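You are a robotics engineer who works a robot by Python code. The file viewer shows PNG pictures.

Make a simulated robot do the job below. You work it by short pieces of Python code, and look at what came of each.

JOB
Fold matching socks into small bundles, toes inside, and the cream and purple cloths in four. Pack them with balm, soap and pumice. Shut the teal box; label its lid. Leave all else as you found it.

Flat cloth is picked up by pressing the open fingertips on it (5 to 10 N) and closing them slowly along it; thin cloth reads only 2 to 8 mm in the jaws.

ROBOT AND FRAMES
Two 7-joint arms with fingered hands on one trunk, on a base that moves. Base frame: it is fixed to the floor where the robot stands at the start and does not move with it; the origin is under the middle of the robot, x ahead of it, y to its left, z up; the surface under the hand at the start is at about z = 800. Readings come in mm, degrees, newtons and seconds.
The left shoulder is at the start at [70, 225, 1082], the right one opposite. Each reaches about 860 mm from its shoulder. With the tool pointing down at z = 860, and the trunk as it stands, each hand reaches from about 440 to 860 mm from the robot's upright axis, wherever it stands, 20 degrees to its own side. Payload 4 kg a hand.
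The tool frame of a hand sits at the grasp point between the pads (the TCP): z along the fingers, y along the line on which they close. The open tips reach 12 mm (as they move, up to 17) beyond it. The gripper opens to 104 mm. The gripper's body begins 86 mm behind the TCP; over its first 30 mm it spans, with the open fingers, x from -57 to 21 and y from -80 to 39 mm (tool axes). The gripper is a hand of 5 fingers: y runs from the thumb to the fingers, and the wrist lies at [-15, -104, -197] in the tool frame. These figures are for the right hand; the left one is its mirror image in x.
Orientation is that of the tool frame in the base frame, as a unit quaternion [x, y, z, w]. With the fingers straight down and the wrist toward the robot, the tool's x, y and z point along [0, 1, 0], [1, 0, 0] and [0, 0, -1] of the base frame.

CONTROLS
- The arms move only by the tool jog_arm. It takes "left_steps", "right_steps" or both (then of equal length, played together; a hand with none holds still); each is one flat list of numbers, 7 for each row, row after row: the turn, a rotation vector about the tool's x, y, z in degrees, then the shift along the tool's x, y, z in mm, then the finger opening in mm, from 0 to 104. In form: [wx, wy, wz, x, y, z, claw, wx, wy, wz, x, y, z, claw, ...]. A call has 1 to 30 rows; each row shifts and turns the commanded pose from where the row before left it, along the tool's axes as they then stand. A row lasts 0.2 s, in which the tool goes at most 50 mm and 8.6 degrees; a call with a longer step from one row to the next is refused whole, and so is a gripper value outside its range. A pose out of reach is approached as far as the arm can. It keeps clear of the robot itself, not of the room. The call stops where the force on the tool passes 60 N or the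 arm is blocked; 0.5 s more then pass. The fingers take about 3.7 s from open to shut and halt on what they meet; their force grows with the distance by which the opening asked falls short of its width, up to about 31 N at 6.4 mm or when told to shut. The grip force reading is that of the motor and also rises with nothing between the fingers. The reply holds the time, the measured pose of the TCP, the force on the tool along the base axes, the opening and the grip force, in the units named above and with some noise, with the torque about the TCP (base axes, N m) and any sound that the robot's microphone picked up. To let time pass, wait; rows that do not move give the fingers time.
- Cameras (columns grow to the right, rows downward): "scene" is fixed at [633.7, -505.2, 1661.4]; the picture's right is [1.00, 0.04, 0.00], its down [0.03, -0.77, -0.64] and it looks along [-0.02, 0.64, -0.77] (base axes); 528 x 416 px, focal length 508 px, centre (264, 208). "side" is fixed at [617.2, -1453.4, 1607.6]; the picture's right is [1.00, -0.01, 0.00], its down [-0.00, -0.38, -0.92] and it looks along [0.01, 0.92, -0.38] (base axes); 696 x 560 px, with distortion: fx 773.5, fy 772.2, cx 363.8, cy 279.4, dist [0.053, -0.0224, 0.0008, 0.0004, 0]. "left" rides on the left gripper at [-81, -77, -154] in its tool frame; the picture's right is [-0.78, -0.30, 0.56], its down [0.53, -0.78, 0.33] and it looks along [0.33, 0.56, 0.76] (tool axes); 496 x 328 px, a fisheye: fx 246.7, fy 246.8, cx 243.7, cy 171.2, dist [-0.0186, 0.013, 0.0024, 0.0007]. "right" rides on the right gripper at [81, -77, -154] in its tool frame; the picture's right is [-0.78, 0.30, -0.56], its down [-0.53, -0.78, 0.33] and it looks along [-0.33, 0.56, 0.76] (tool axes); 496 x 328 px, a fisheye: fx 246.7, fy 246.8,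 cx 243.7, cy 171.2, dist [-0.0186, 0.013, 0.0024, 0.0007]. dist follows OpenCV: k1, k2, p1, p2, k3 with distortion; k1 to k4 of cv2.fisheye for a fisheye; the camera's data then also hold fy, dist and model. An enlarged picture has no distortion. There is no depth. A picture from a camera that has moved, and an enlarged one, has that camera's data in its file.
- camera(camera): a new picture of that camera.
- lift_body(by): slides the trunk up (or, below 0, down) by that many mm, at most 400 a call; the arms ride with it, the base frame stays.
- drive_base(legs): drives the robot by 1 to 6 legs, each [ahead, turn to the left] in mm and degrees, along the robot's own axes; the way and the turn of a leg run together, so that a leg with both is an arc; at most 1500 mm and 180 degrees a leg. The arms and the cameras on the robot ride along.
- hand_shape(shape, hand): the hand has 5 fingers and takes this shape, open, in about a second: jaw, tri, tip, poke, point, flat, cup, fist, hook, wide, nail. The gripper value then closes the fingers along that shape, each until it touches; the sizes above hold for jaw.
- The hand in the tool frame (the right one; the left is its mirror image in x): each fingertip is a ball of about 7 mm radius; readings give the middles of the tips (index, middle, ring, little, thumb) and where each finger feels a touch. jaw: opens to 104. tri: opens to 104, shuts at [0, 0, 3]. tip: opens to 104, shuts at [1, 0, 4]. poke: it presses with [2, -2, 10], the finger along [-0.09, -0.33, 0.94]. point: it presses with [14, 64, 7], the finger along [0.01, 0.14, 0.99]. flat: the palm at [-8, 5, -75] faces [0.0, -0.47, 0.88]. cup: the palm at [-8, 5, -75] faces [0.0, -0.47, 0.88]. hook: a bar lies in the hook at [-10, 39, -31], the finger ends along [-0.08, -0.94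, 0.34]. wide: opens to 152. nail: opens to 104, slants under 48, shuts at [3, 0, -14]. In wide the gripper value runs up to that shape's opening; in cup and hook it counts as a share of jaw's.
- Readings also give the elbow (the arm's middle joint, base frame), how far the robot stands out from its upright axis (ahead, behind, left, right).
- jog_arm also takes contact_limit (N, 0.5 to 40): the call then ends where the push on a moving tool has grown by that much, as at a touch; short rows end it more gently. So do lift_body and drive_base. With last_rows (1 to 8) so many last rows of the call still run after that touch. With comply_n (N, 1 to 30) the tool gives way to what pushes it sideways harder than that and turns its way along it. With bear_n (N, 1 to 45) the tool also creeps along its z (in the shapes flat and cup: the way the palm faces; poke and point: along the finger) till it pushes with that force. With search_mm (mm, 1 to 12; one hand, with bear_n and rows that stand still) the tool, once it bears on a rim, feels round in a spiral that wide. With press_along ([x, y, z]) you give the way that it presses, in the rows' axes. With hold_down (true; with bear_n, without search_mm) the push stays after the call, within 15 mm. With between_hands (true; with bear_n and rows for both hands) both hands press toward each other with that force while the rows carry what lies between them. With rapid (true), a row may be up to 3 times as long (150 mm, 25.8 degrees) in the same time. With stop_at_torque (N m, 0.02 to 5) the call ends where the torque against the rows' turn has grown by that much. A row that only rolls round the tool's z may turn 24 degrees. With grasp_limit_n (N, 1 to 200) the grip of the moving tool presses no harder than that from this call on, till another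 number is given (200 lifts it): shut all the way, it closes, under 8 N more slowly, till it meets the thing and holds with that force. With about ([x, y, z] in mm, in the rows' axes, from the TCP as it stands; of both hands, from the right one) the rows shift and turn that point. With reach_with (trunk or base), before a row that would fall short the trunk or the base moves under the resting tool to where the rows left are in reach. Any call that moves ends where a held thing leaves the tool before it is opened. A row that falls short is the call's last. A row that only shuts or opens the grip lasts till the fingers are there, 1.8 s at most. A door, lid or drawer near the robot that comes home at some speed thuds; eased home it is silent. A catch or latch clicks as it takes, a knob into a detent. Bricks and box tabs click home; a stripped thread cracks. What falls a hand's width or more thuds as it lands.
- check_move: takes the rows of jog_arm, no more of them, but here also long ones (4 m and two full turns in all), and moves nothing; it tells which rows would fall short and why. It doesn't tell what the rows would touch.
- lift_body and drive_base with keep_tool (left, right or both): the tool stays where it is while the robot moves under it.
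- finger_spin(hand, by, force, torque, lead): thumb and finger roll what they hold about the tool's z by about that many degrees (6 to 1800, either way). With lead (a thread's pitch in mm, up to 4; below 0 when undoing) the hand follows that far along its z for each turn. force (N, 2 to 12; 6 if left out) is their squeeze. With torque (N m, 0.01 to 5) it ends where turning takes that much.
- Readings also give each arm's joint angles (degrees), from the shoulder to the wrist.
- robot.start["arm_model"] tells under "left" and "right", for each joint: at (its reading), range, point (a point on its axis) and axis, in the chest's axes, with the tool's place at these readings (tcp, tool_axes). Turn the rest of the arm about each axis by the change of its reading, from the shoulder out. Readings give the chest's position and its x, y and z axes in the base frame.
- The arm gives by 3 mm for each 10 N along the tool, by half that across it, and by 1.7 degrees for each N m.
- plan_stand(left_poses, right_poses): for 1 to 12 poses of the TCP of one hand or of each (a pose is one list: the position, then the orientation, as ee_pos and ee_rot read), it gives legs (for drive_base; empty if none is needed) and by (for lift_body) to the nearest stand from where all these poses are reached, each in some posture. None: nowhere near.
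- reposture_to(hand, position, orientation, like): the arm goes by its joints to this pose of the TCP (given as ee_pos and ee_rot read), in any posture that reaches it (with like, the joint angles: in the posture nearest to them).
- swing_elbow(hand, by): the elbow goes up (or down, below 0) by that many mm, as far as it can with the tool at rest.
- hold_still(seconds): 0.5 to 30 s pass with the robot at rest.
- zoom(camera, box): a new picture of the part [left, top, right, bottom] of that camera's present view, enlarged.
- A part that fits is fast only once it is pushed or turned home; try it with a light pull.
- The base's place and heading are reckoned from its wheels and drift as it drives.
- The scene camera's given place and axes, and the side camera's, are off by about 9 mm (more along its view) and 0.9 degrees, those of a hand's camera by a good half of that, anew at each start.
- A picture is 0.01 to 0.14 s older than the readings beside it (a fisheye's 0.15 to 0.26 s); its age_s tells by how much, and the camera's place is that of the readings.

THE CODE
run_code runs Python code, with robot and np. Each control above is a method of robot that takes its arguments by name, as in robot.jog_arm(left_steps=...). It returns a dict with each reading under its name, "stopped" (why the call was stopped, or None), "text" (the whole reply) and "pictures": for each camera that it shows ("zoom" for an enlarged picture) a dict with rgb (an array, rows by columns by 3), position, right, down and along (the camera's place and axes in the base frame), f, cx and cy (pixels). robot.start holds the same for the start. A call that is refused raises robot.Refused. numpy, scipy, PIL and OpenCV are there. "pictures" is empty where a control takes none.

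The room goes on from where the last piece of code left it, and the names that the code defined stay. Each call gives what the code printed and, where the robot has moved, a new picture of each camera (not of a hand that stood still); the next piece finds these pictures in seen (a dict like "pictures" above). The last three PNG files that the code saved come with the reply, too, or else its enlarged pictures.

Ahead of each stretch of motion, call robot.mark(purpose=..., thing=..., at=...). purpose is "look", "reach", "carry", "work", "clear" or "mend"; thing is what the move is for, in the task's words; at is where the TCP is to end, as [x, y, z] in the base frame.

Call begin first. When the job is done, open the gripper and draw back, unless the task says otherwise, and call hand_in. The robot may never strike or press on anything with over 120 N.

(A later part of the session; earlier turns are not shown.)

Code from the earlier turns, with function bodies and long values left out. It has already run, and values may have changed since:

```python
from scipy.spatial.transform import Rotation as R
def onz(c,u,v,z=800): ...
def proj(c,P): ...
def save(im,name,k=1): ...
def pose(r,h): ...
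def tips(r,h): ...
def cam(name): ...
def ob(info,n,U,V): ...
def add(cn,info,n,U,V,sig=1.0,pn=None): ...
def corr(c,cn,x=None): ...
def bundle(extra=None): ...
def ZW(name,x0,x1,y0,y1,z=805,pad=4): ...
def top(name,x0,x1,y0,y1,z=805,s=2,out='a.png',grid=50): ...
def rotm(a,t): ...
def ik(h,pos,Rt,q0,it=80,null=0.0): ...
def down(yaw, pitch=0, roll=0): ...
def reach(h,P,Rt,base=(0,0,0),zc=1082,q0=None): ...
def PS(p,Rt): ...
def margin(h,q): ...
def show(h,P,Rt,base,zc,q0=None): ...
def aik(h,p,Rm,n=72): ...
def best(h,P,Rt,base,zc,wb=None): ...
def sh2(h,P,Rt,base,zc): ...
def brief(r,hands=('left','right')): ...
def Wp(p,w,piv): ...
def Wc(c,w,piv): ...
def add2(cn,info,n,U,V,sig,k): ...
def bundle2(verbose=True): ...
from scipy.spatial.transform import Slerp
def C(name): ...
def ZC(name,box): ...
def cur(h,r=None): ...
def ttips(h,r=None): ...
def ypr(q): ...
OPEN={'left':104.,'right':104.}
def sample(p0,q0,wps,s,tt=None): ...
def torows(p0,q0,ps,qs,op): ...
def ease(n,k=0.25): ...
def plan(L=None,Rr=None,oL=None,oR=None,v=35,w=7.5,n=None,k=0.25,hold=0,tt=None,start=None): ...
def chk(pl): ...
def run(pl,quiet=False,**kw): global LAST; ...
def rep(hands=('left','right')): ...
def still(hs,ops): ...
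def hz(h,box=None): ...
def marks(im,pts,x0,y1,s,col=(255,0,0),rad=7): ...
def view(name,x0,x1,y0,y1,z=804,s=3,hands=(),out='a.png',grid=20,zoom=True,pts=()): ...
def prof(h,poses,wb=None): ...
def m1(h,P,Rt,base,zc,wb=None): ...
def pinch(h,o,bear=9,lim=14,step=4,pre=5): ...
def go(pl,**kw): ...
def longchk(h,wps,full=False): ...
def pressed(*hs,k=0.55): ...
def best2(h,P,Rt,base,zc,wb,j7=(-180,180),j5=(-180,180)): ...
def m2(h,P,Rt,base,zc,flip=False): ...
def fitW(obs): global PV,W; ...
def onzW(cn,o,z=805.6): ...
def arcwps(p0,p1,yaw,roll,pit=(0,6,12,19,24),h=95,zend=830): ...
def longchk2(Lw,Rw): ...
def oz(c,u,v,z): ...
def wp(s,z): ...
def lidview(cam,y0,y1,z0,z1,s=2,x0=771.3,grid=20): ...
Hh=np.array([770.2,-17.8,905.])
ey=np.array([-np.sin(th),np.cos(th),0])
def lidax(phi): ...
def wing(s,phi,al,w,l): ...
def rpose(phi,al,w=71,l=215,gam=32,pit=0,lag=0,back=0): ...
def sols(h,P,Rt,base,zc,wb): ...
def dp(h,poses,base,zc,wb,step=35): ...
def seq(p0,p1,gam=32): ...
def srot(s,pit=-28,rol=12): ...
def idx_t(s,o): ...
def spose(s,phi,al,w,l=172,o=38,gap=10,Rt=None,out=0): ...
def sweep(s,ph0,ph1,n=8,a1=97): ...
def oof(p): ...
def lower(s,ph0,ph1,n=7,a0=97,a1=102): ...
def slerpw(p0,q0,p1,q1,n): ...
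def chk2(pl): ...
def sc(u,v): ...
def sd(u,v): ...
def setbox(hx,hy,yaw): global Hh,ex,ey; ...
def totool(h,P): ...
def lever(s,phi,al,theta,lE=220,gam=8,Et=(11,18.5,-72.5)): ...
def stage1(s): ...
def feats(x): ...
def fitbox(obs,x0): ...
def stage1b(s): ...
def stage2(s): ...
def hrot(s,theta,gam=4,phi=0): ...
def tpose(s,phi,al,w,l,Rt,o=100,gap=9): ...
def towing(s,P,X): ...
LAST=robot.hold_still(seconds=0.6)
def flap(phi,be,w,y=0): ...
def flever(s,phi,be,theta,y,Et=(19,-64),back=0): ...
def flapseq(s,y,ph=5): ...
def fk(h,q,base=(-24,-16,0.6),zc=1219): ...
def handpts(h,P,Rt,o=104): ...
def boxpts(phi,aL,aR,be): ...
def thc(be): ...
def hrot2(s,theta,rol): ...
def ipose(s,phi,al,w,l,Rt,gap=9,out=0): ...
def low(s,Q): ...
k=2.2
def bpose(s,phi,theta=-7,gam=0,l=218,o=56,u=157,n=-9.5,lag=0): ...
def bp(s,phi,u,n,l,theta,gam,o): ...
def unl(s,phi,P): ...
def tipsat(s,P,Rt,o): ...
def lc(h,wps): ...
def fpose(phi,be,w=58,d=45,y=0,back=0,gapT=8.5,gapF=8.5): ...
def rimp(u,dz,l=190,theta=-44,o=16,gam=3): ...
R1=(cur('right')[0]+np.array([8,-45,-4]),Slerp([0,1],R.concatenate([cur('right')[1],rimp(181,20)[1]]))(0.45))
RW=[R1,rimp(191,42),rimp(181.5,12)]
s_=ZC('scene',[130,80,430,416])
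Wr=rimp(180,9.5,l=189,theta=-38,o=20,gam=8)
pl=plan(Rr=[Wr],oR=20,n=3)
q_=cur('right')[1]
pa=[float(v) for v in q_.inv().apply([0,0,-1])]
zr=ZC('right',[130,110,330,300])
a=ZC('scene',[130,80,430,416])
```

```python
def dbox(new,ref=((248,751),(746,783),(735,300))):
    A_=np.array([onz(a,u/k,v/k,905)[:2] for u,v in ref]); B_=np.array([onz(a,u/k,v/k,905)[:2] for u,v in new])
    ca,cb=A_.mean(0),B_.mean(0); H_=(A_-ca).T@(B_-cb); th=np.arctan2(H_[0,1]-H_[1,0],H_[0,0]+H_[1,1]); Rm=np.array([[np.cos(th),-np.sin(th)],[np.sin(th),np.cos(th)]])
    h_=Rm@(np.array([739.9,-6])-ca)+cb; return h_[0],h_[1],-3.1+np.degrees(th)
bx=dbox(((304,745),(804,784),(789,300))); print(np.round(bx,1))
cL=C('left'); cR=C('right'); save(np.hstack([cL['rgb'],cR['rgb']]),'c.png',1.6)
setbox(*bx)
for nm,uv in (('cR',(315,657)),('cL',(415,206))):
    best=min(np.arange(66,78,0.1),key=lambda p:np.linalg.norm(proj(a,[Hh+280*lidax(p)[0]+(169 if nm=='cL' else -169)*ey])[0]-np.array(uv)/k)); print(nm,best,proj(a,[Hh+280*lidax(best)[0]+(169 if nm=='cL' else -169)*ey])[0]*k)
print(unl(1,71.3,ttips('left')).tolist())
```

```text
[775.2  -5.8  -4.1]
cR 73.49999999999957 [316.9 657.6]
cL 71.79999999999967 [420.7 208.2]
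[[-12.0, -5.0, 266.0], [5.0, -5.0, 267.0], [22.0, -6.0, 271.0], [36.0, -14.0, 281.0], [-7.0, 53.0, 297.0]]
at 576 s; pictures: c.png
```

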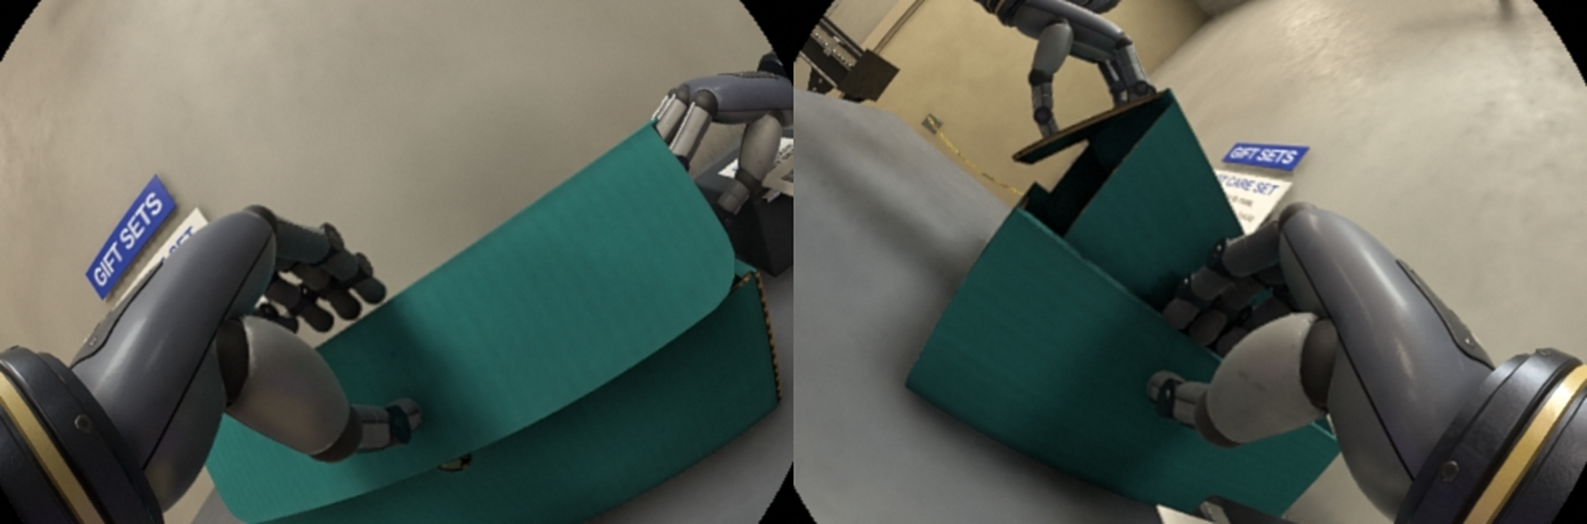

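```python
FF=[fpose(72.2,90,w=49,d=23,y=-7,gapF=9.5),fpose(71.5,105,w=49,d=35,y=-7,gapF=9.5)]
print([(f[0].round(0).tolist(),round(f[2],1),ypr(f[1]).tolist()) for f in FF],OPEN)
robot.mark(purpose='work',thing='flap of the teal box',at=[float(v) for v in FF[-1][0]])
pl=plan(L=[f[:2] for f in FF],v=3,w=1.2,hold=1); print(len(pl['left'])//7)
go(pl); rep(['right'])
a=ZC('scene',[130,80,430,416]); save(a,'a.png',2.2)
zr=ZC('right',[90,30,270,200]); save(zr,'d.png',2)
cL=C('left'); cR=C('right'); save(np.hstack([cL['rgb'],cR['rgb']]),'c.png',1.6)
print(unl(1,71.5,ttips('left')).tolist(),ttips('left').round(0).tolist())
```

```text
[([508.0, 6.0, 972.0], np.float64(51.4), [-4.1, -43.9, 0.0]), ([521.0, 5.0, 971.0], np.float64(51.5), [-4.1, -44.2, 0.0])] {'left': 50.73924302988611, 'right': 20.0}
11
t 578.9 stopped: None
  left [519.4   6.1 970.8] ypr [ -3.8 -44.   -0.1] F [-5.   2.4  0.4] open 52.2 grip 0.0 q [89, 17, -126, 117, -5, -95, 122] elb [359.0, 284.0, 1204.0]
    left_touch : [None, None, None, None, [0.3, -30.6, 6.9]]
    right_still pressing with : 14
    right_touch : [[6.1, 12.9, 7.1], [-7.3, 15.0, 11.0], None, None, None]
    left joints allow a turn about the tool's z of : [110.0, -40.0]
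t 578.9 stopped: None
  right [ 574.3 -186.7  900.7] ypr [ 87.  -53.   -8.7] F [-2.9 -1.6 14.3] open 19.8 grip 0.0 q [71, 37, -117, 47, -152, -76, -135] elb [299.0, -433.0, 1122.0]
    left_touch : [None, None, None, None, [0.3, -30.6, 6.9]]
    right_still pressing with : 14
    right_touch : [[6.1, 12.9, 7.1], [-7.3, 15.0, 11.0], None, None, None]
    left joints allow a turn about the tool's z of : [110.0, -40.0]
[[-12.0, -9.0, 244.0], [5.0, -9.0, 245.0], [21.0, -10.0, 249.0], [35.0, -18.0, 259.0], [-7.0, 51.0, 278.0]] [[546.0, -2.0, 991.0], [546.0, 15.0, 991.0], [544.0, 32.0, 993.0], [539.0, 46.0, 1004.0], [495.0, 7.0, 945.0]]
at 579 s; pictures: scene, left, side, a.png, d.png, c.png
```

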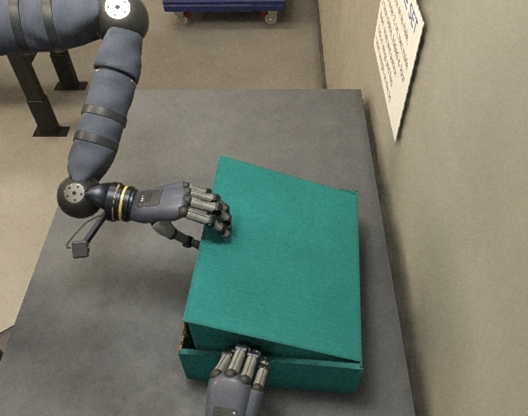

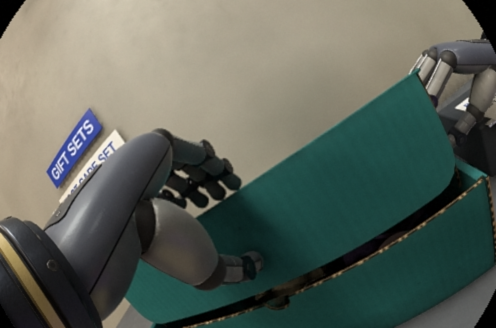

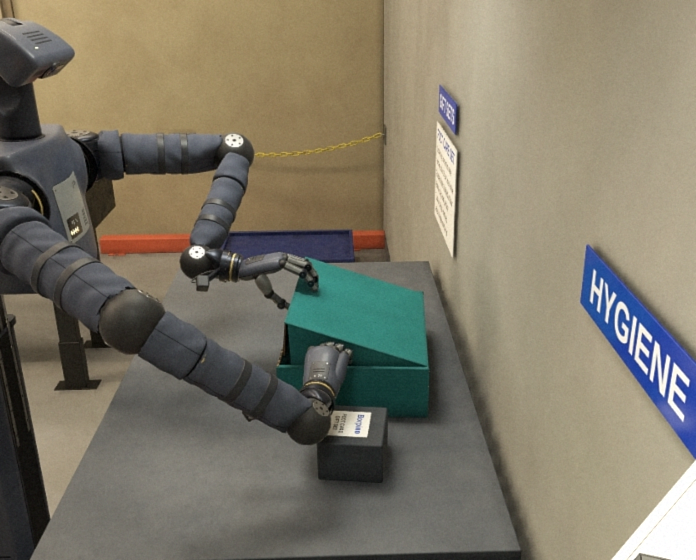

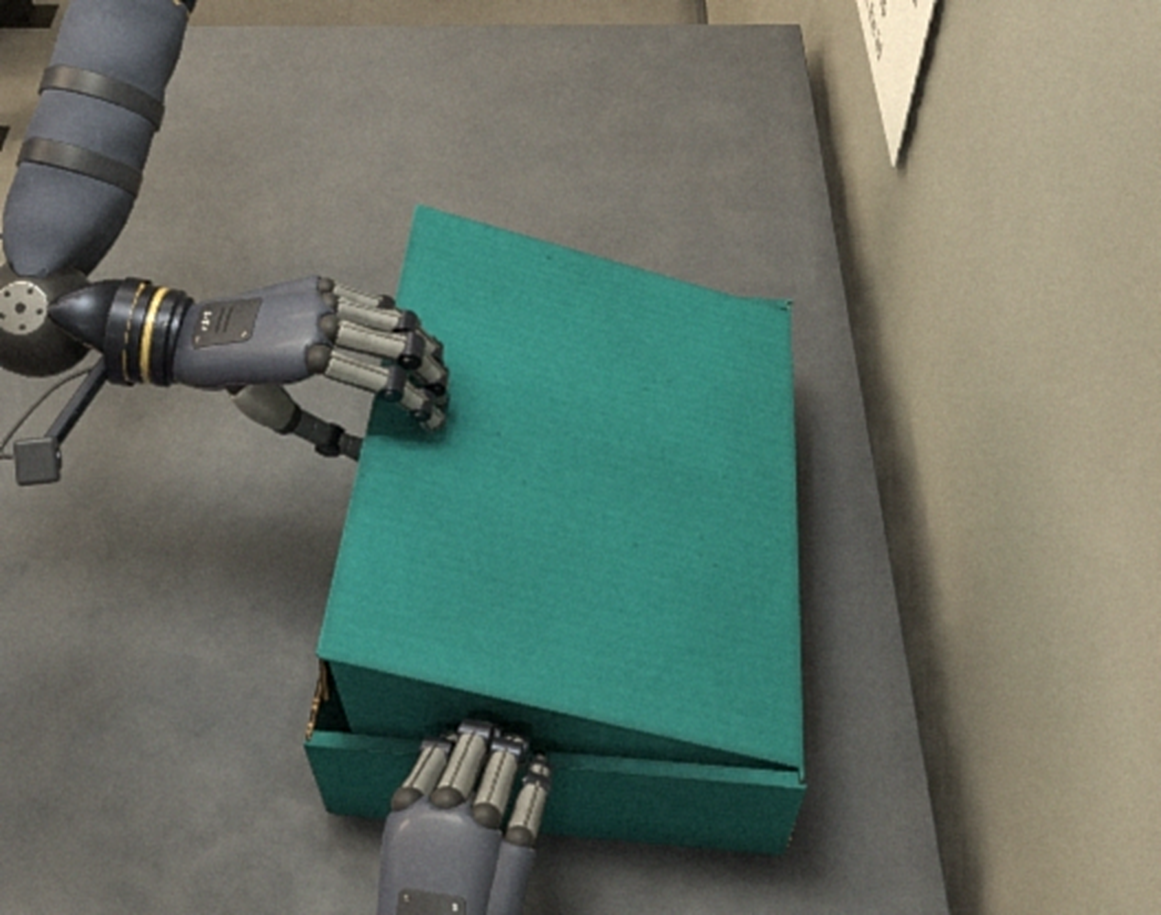

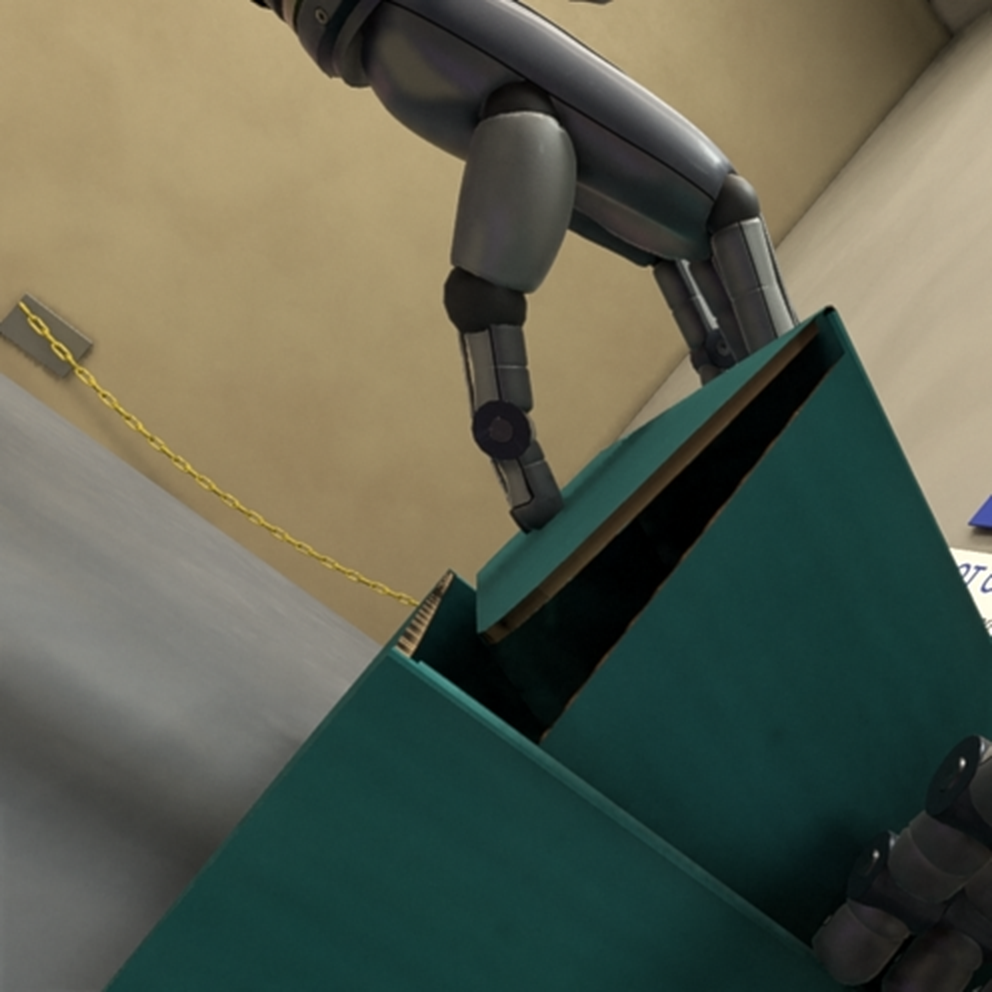

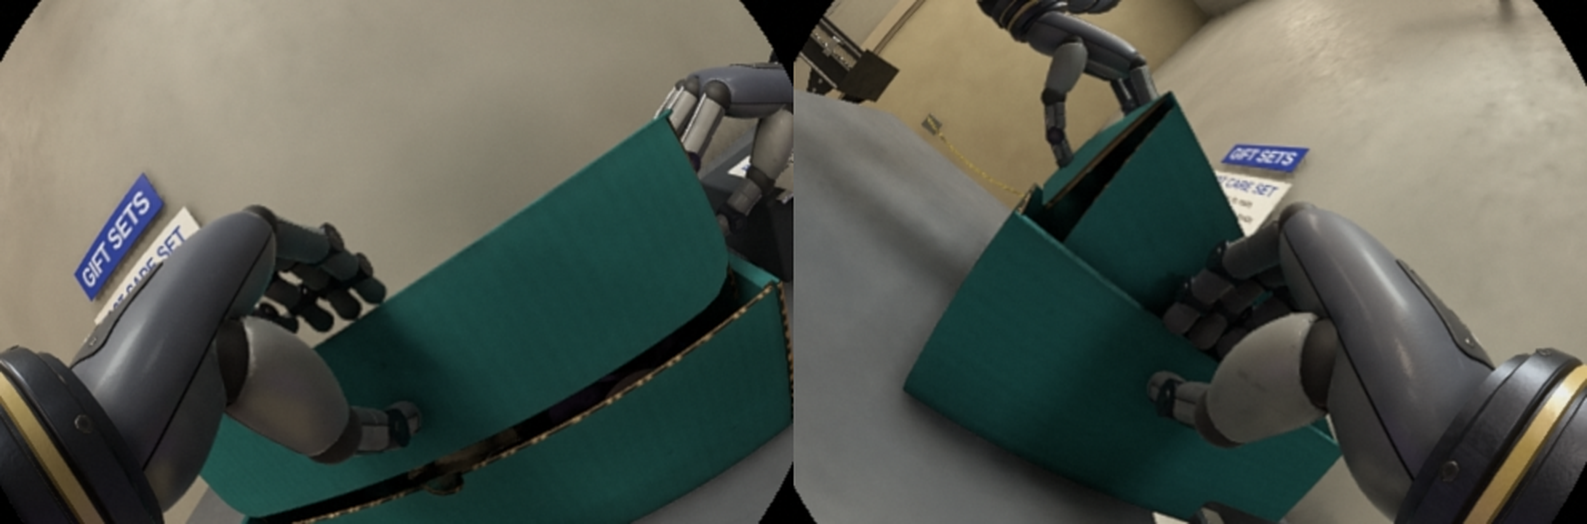

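```python
FF=[fpose(74.5,105,w=49,d=35,y=-7,gapF=9),fpose(77.3,104,w=49,d=34,y=-7,gapF=9)]
robot.mark(purpose='work',thing='flap of the teal box',at=[float(v) for v in FF[-1][0]])
pl=plan(L=[f[:2] for f in FF],v=4,w=1.5); print(len(pl['left'])//7)
go(pl,contact_limit=14); rep(['right'])
a=ZC('scene',[130,80,430,416]); save(a,'a.png',2.2)
zr=ZC('right',[90,30,270,200]); save(zr,'d.png',2)
cL=C('left'); cR=C('right'); save(np.hstack([cL['rgb'],cR['rgb']]),'c.png',1.6)
print(unl(1,77.3,ttips('left')).tolist(),ttips('left').round(0).tolist())
```

```text
9
t 581.0 stopped: None
  left [515.4   5.8 944.9] ypr [ -4.  -50.   -0.3] F [-2.5  1.3  3.5] open 51.8 grip 0.1 q [77, 20, -122, 113, -21, -97, 117] elb [345.0, 298.0, 1137.0]
    left_touch : [None, None, None, None, [-1.4, -30.4, 8.0]]
    right_still pressing with : 14
    right_touch : [[6.6, 13.2, 6.7], [-7.0, 15.4, 10.9], None, None, None]
    left joints allow a turn about the tool's z of : [120.0, -100.0]
t 581.0 stopped: None
  right [ 574.1 -187.5  900.3] ypr [ 86.9 -52.9  -8.8] F [-1.7 -1.9 12.6] open 20.2 grip 0.0 q [71, 38, -117, 48, -152, -76, -135] elb [298.0, -434.0, 1123.0]
    left_touch : [None, None, None, None, [-1.4, -30.4, 8.0]]
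    right_still pressing with : 14
    right_touch : [[6.6, 13.2, 6.7], [-7.0, 15.4, 10.9], None, None, None]
    left joints allow a turn about the tool's z of : [120.0, -100.0]
[[-13.0, -10.0, 243.0], [4.0, -10.0, 244.0], [21.0, -10.0, 248.0], [35.0, -18.0, 257.0], [-8.0, 50.0, 276.0]] [[540.0, -2.0, 968.0], [540.0, 15.0, 968.0], [538.0, 32.0, 970.0], [531.0, 46.0, 979.0], [495.0, 6.0, 917.0]]
at 581 s; pictures: scene, left, side, a.png, d.png, c.png
```

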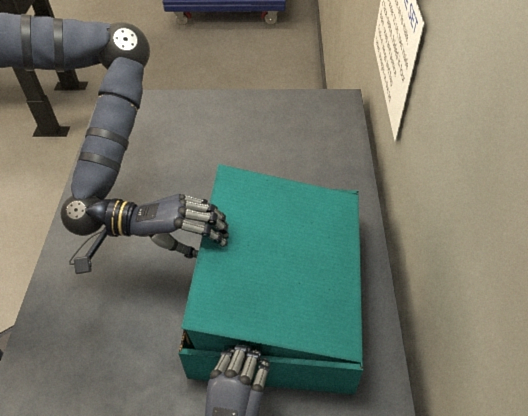

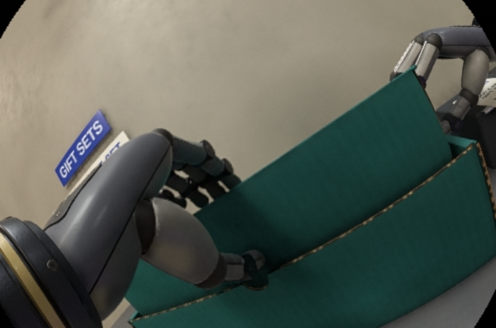

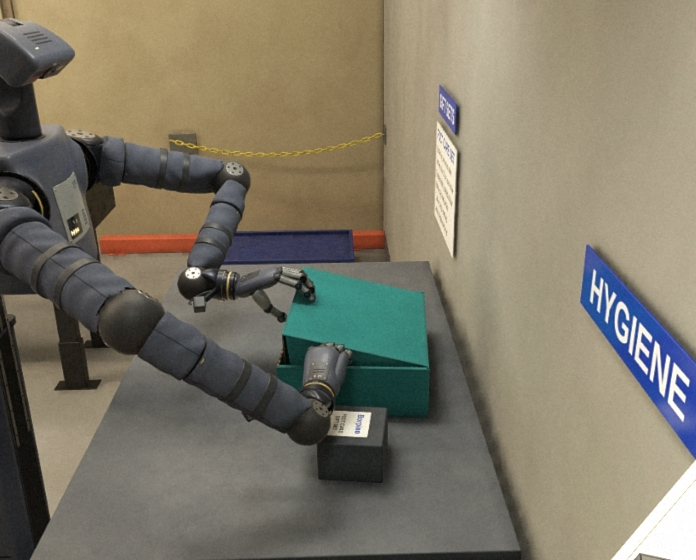

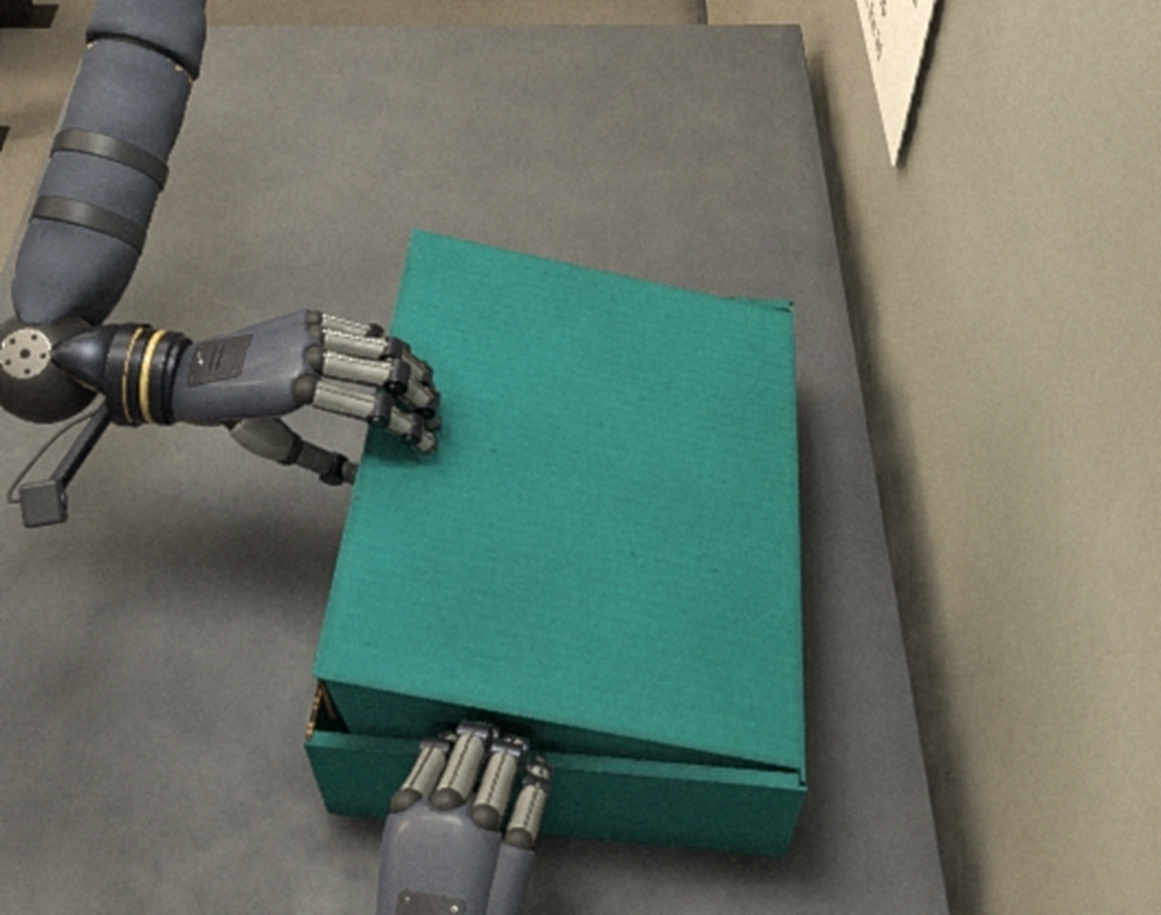

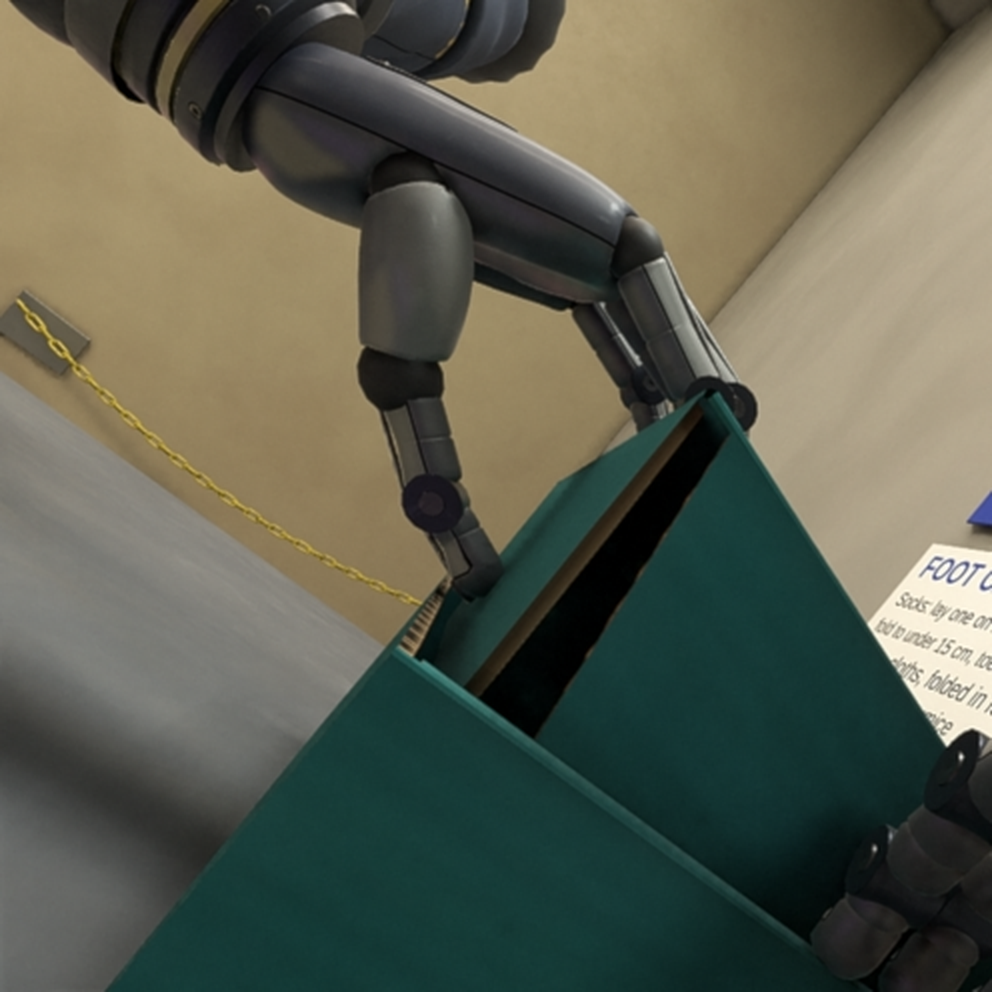

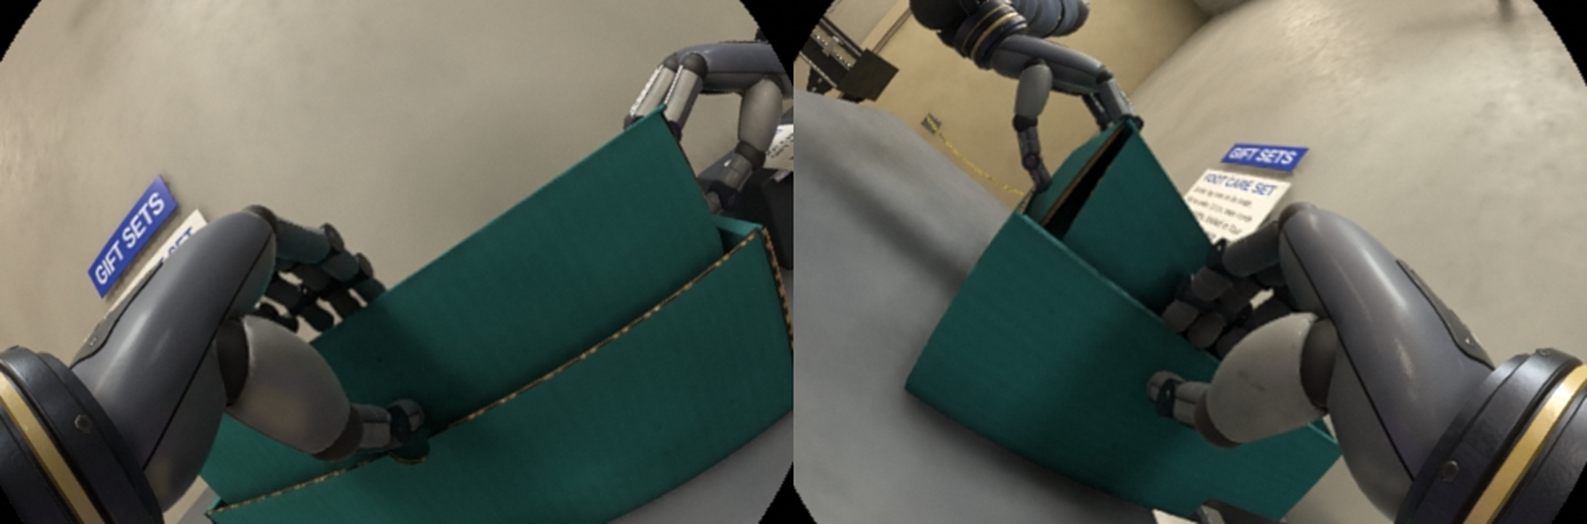

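```python
def lidp(phi,l,pitch,o,y=-7,gap=8.5):
    eL,eN=lidax(phi); Rt=R.from_euler('z',-4.1,degrees=True)*R.from_rotvec([0,np.radians(pitch),0])*down(0)
    return Hh+l*eL-gap*eN+y*ey-Rt.apply([0,o/2+7,3.8]),Rt
print(ypr(lidp(78,245,-50,52)[1]),lidp(77.3,244,-50,52,gap=10)[0])
LW=[lidp(78.3,246,-38,62),lidp(83,247,-30,70),lidp(90.3,247,-28,70)]
for w,o in zip(LW,(62,70,70)): print(unl(1,90,tipsat(1,*w,o))[[0,4]].tolist())
robot.mark(purpose='work',thing='lid of the teal box',at=[float(v) for v in LW[-1][0]])
pl=plan(L=LW,oL=[62,70,70],v=5,w=2.5,tt=[0.33,0.62,1.0]); print(len(pl['left'])//7)
go(pl,contact_limit=14); rep(['right'])
a=ZC('scene',[130,80,430,416]); save(a,'a.png',2.2)
s_=ZC('side',[220,200,460,430]); save(s_,'b.png',1.6)
cL=C('left'); cR=C('right'); save(np.hstack([cL['rgb'],cR['rgb']]),'c.png',1.6)
print(unl(1,90,ttips('left')).tolist(),ttips('left').round(0).tolist())
```

```text
[ -4.1 -50.    0. ] [515.5   5.8 945.6]
[[-13.0, -58.0, 239.0], [-7.0, -12.0, 301.0]]
[[-13.0, -39.0, 244.0], [-7.0, 2.0, 319.0]]
[[-13.0, -7.0, 247.0], [-7.0, 31.0, 323.0]]
21
t 585.8 stopped: None
  left [491.2   7.3 896.3] ypr [ -3.9 -28.5  -0.2] F [1.7 1.7 3.1] open 68.8 grip 0.0 q [77, 22, -116, 116, -1, -87, 112] elb [341.0, 310.0, 1139.1]
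    left_touch : [None, [12.1, 42.2, 10.6], None, None, None]
    right_still pressing with : 14
    right_touch : [[6.7, 13.0, 7.6], [-6.9, 14.4, 11.0], None, None, None]
    left joints allow a turn about the tool's z of : [230.0, -50.0]
t 585.8 stopped: None
  right [ 574.8 -186.4  900.4] ypr [ 87.  -52.9  -8.7] F [-1.4 -1.4 14. ] open 20.2 grip 0.0 q [71, 37, -117, 48, -152, -76, -135] elb [298.0, -434.0, 1123.0]
    left_touch : [None, [12.1, 42.2, 10.6], None, None, None]
    right_still pressing with : 14
    right_touch : [[6.7, 13.0, 7.6], [-6.9, 14.4, 11.0], None, None, None]
    left joints allow a turn about the tool's z of : [230.0, -50.0]
[[-13.0, -8.0, 245.0], [4.0, -8.0, 246.0], [20.0, -11.0, 248.0], [35.0, -24.0, 252.0], [-7.0, 31.0, 320.0]] [[530.0, -1.0, 913.0], [530.0, 15.0, 913.0], [530.0, 32.0, 916.0], [527.0, 47.0, 929.0], [455.0, 10.0, 874.0]]
at 586 s; pictures: scene, left, side, a.png, b.png, c.png
```

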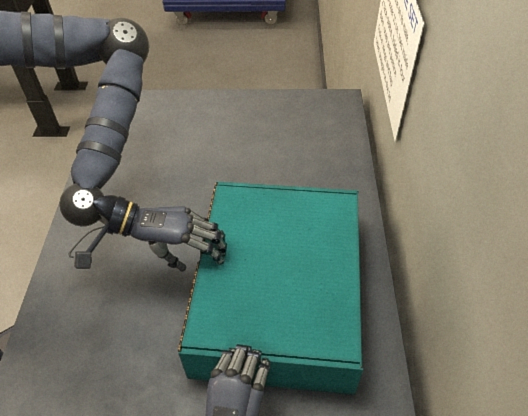

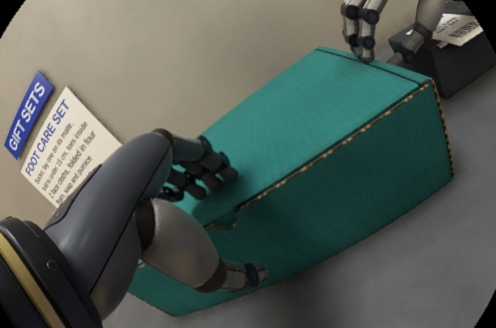

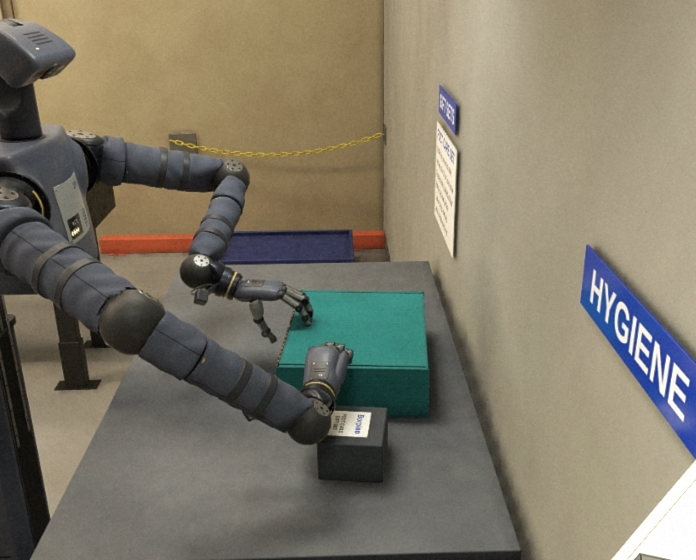

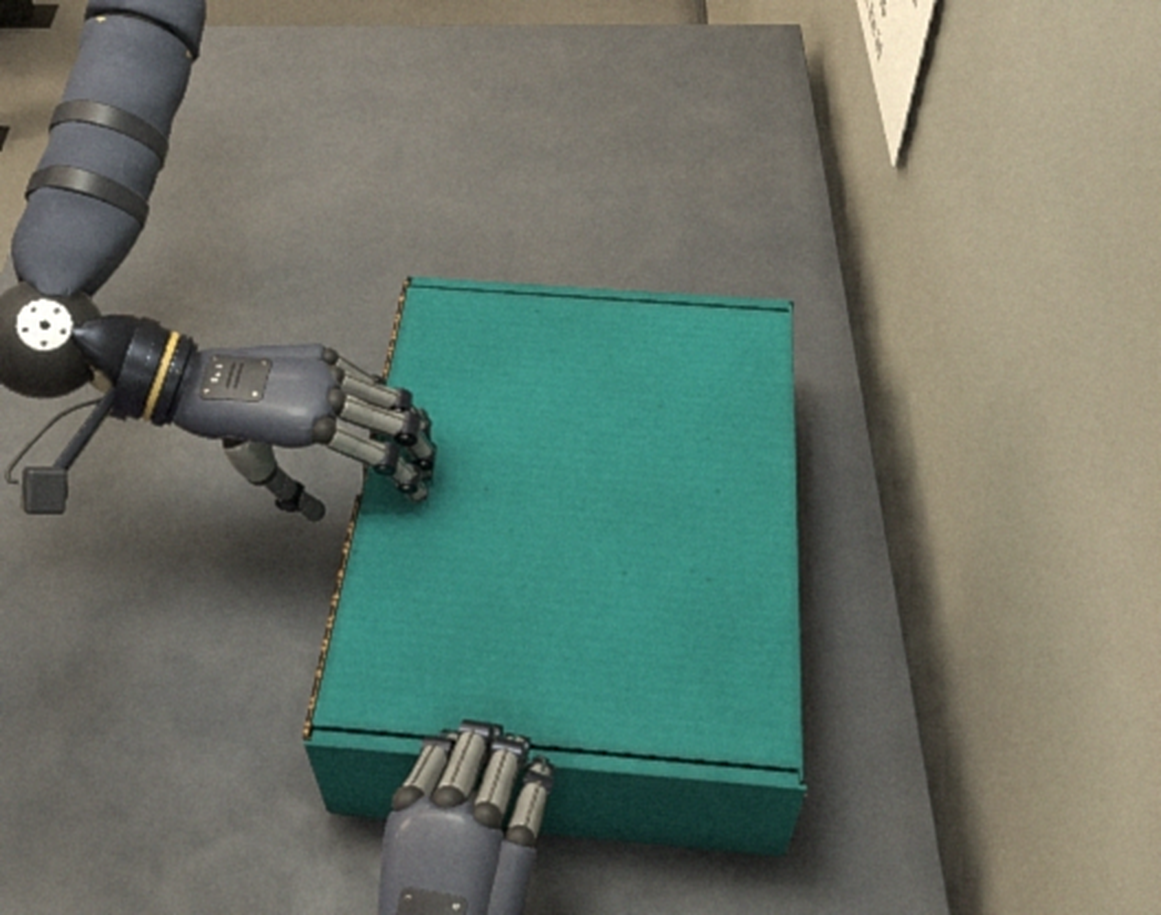

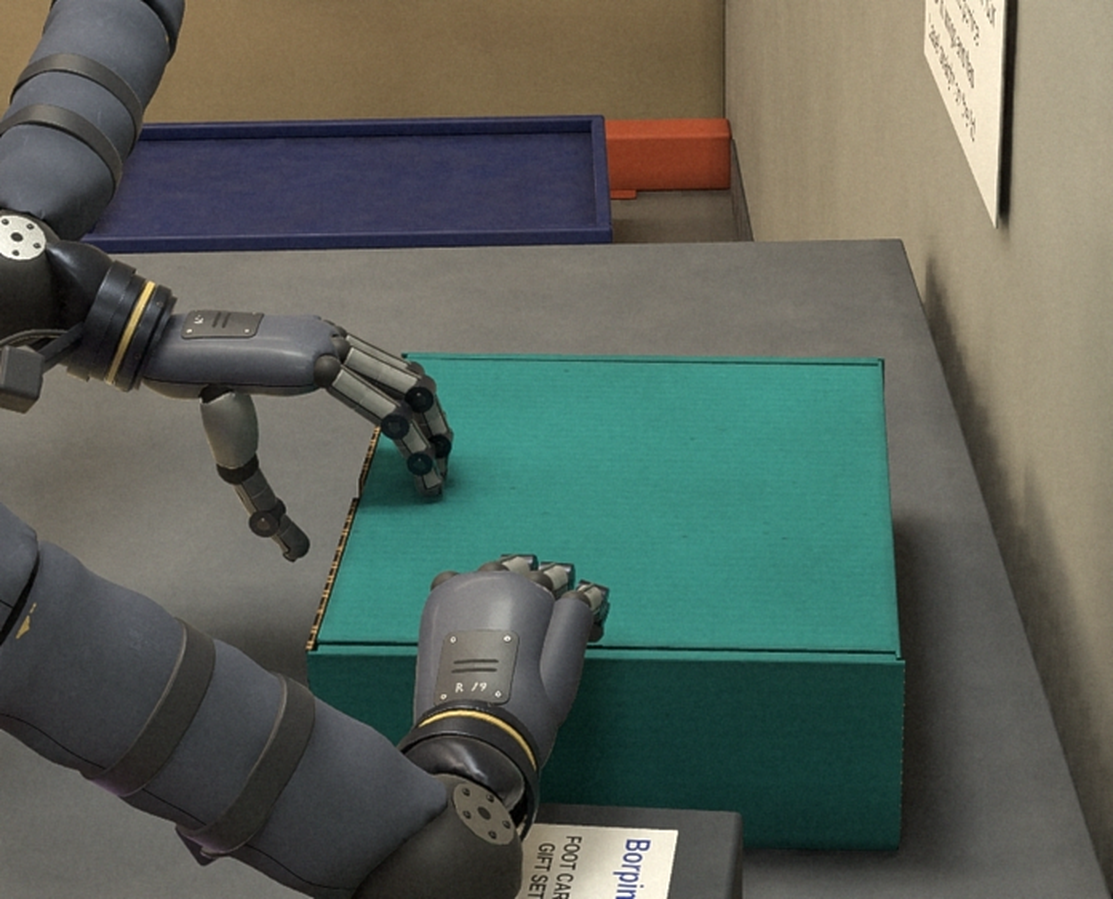

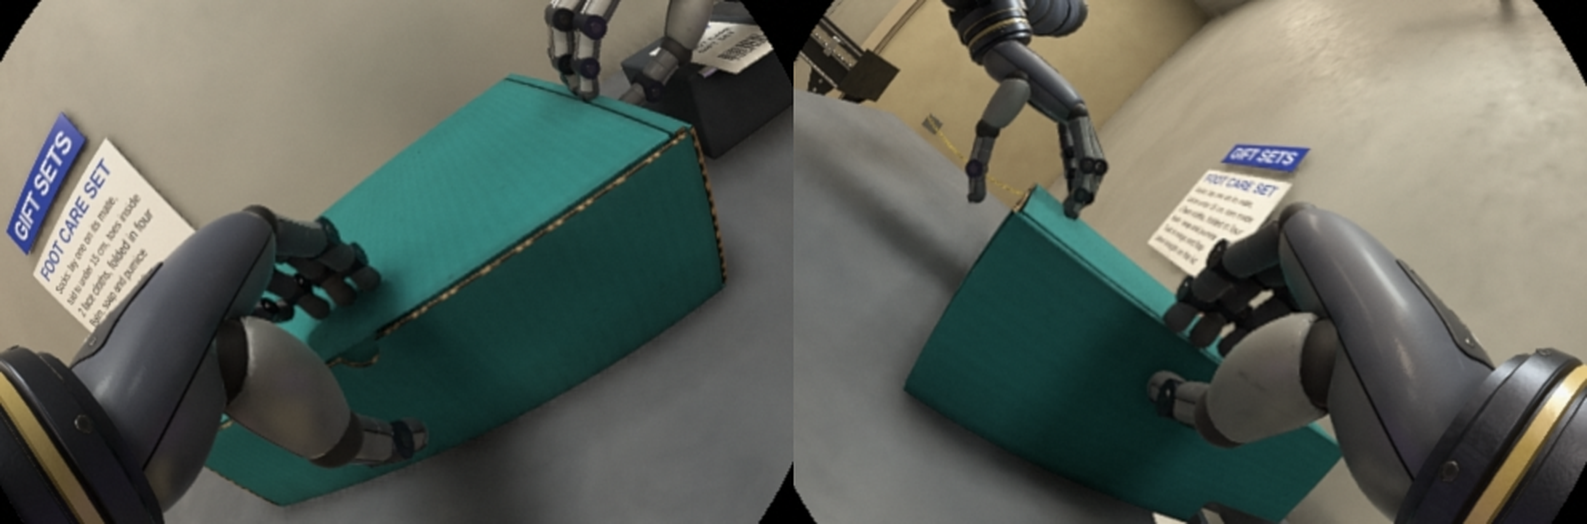

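```python
robot.mark(purpose='work',thing='lid of the teal box, pressed home',at=[float(v) for v in cur('left')[0]-[0,0,3]])
pl=plan(L=[(cur('left')[0]-[0,0,4],cur('left')[1])],n=4,hold=1)
go(pl,contact_limit=6)
print(ttips('left').round(1).tolist())
zl=ZC('left',[150,30,470,300]); save(zl,'d.png',2)
s_=ZC('side',[250,270,450,430]); save(s_,'b.png',1.6)
```

```text
t 587.2 stopped: None
  left [491.2   7.  892.2] ypr [ -3.9 -28.5  -0.2] F [0.8 1.8 3. ] open 68.4 grip 0.1 q [76, 22, -116, 115, -1, -87, 112] elb [340.0, 309.0, 1136.0]
    left_touch : [None, [12.3, 42.4, 12.3], None, None, None]
    right_still pressing with : 14
    right_touch : [[5.7, 13.0, 7.2], [-7.0, 15.5, 10.8], None, None, None]
    left joints allow a turn about the tool's z of : [230.0, -50.0]
[[529.7, -1.6, 908.8], [530.9, 15.2, 908.3], [529.7, 32.0, 912.1], [526.5, 47.2, 925.0], [455.2, 9.9, 869.4]]
at 587 s; pictures: scene, left, side, d.png, b.png
```

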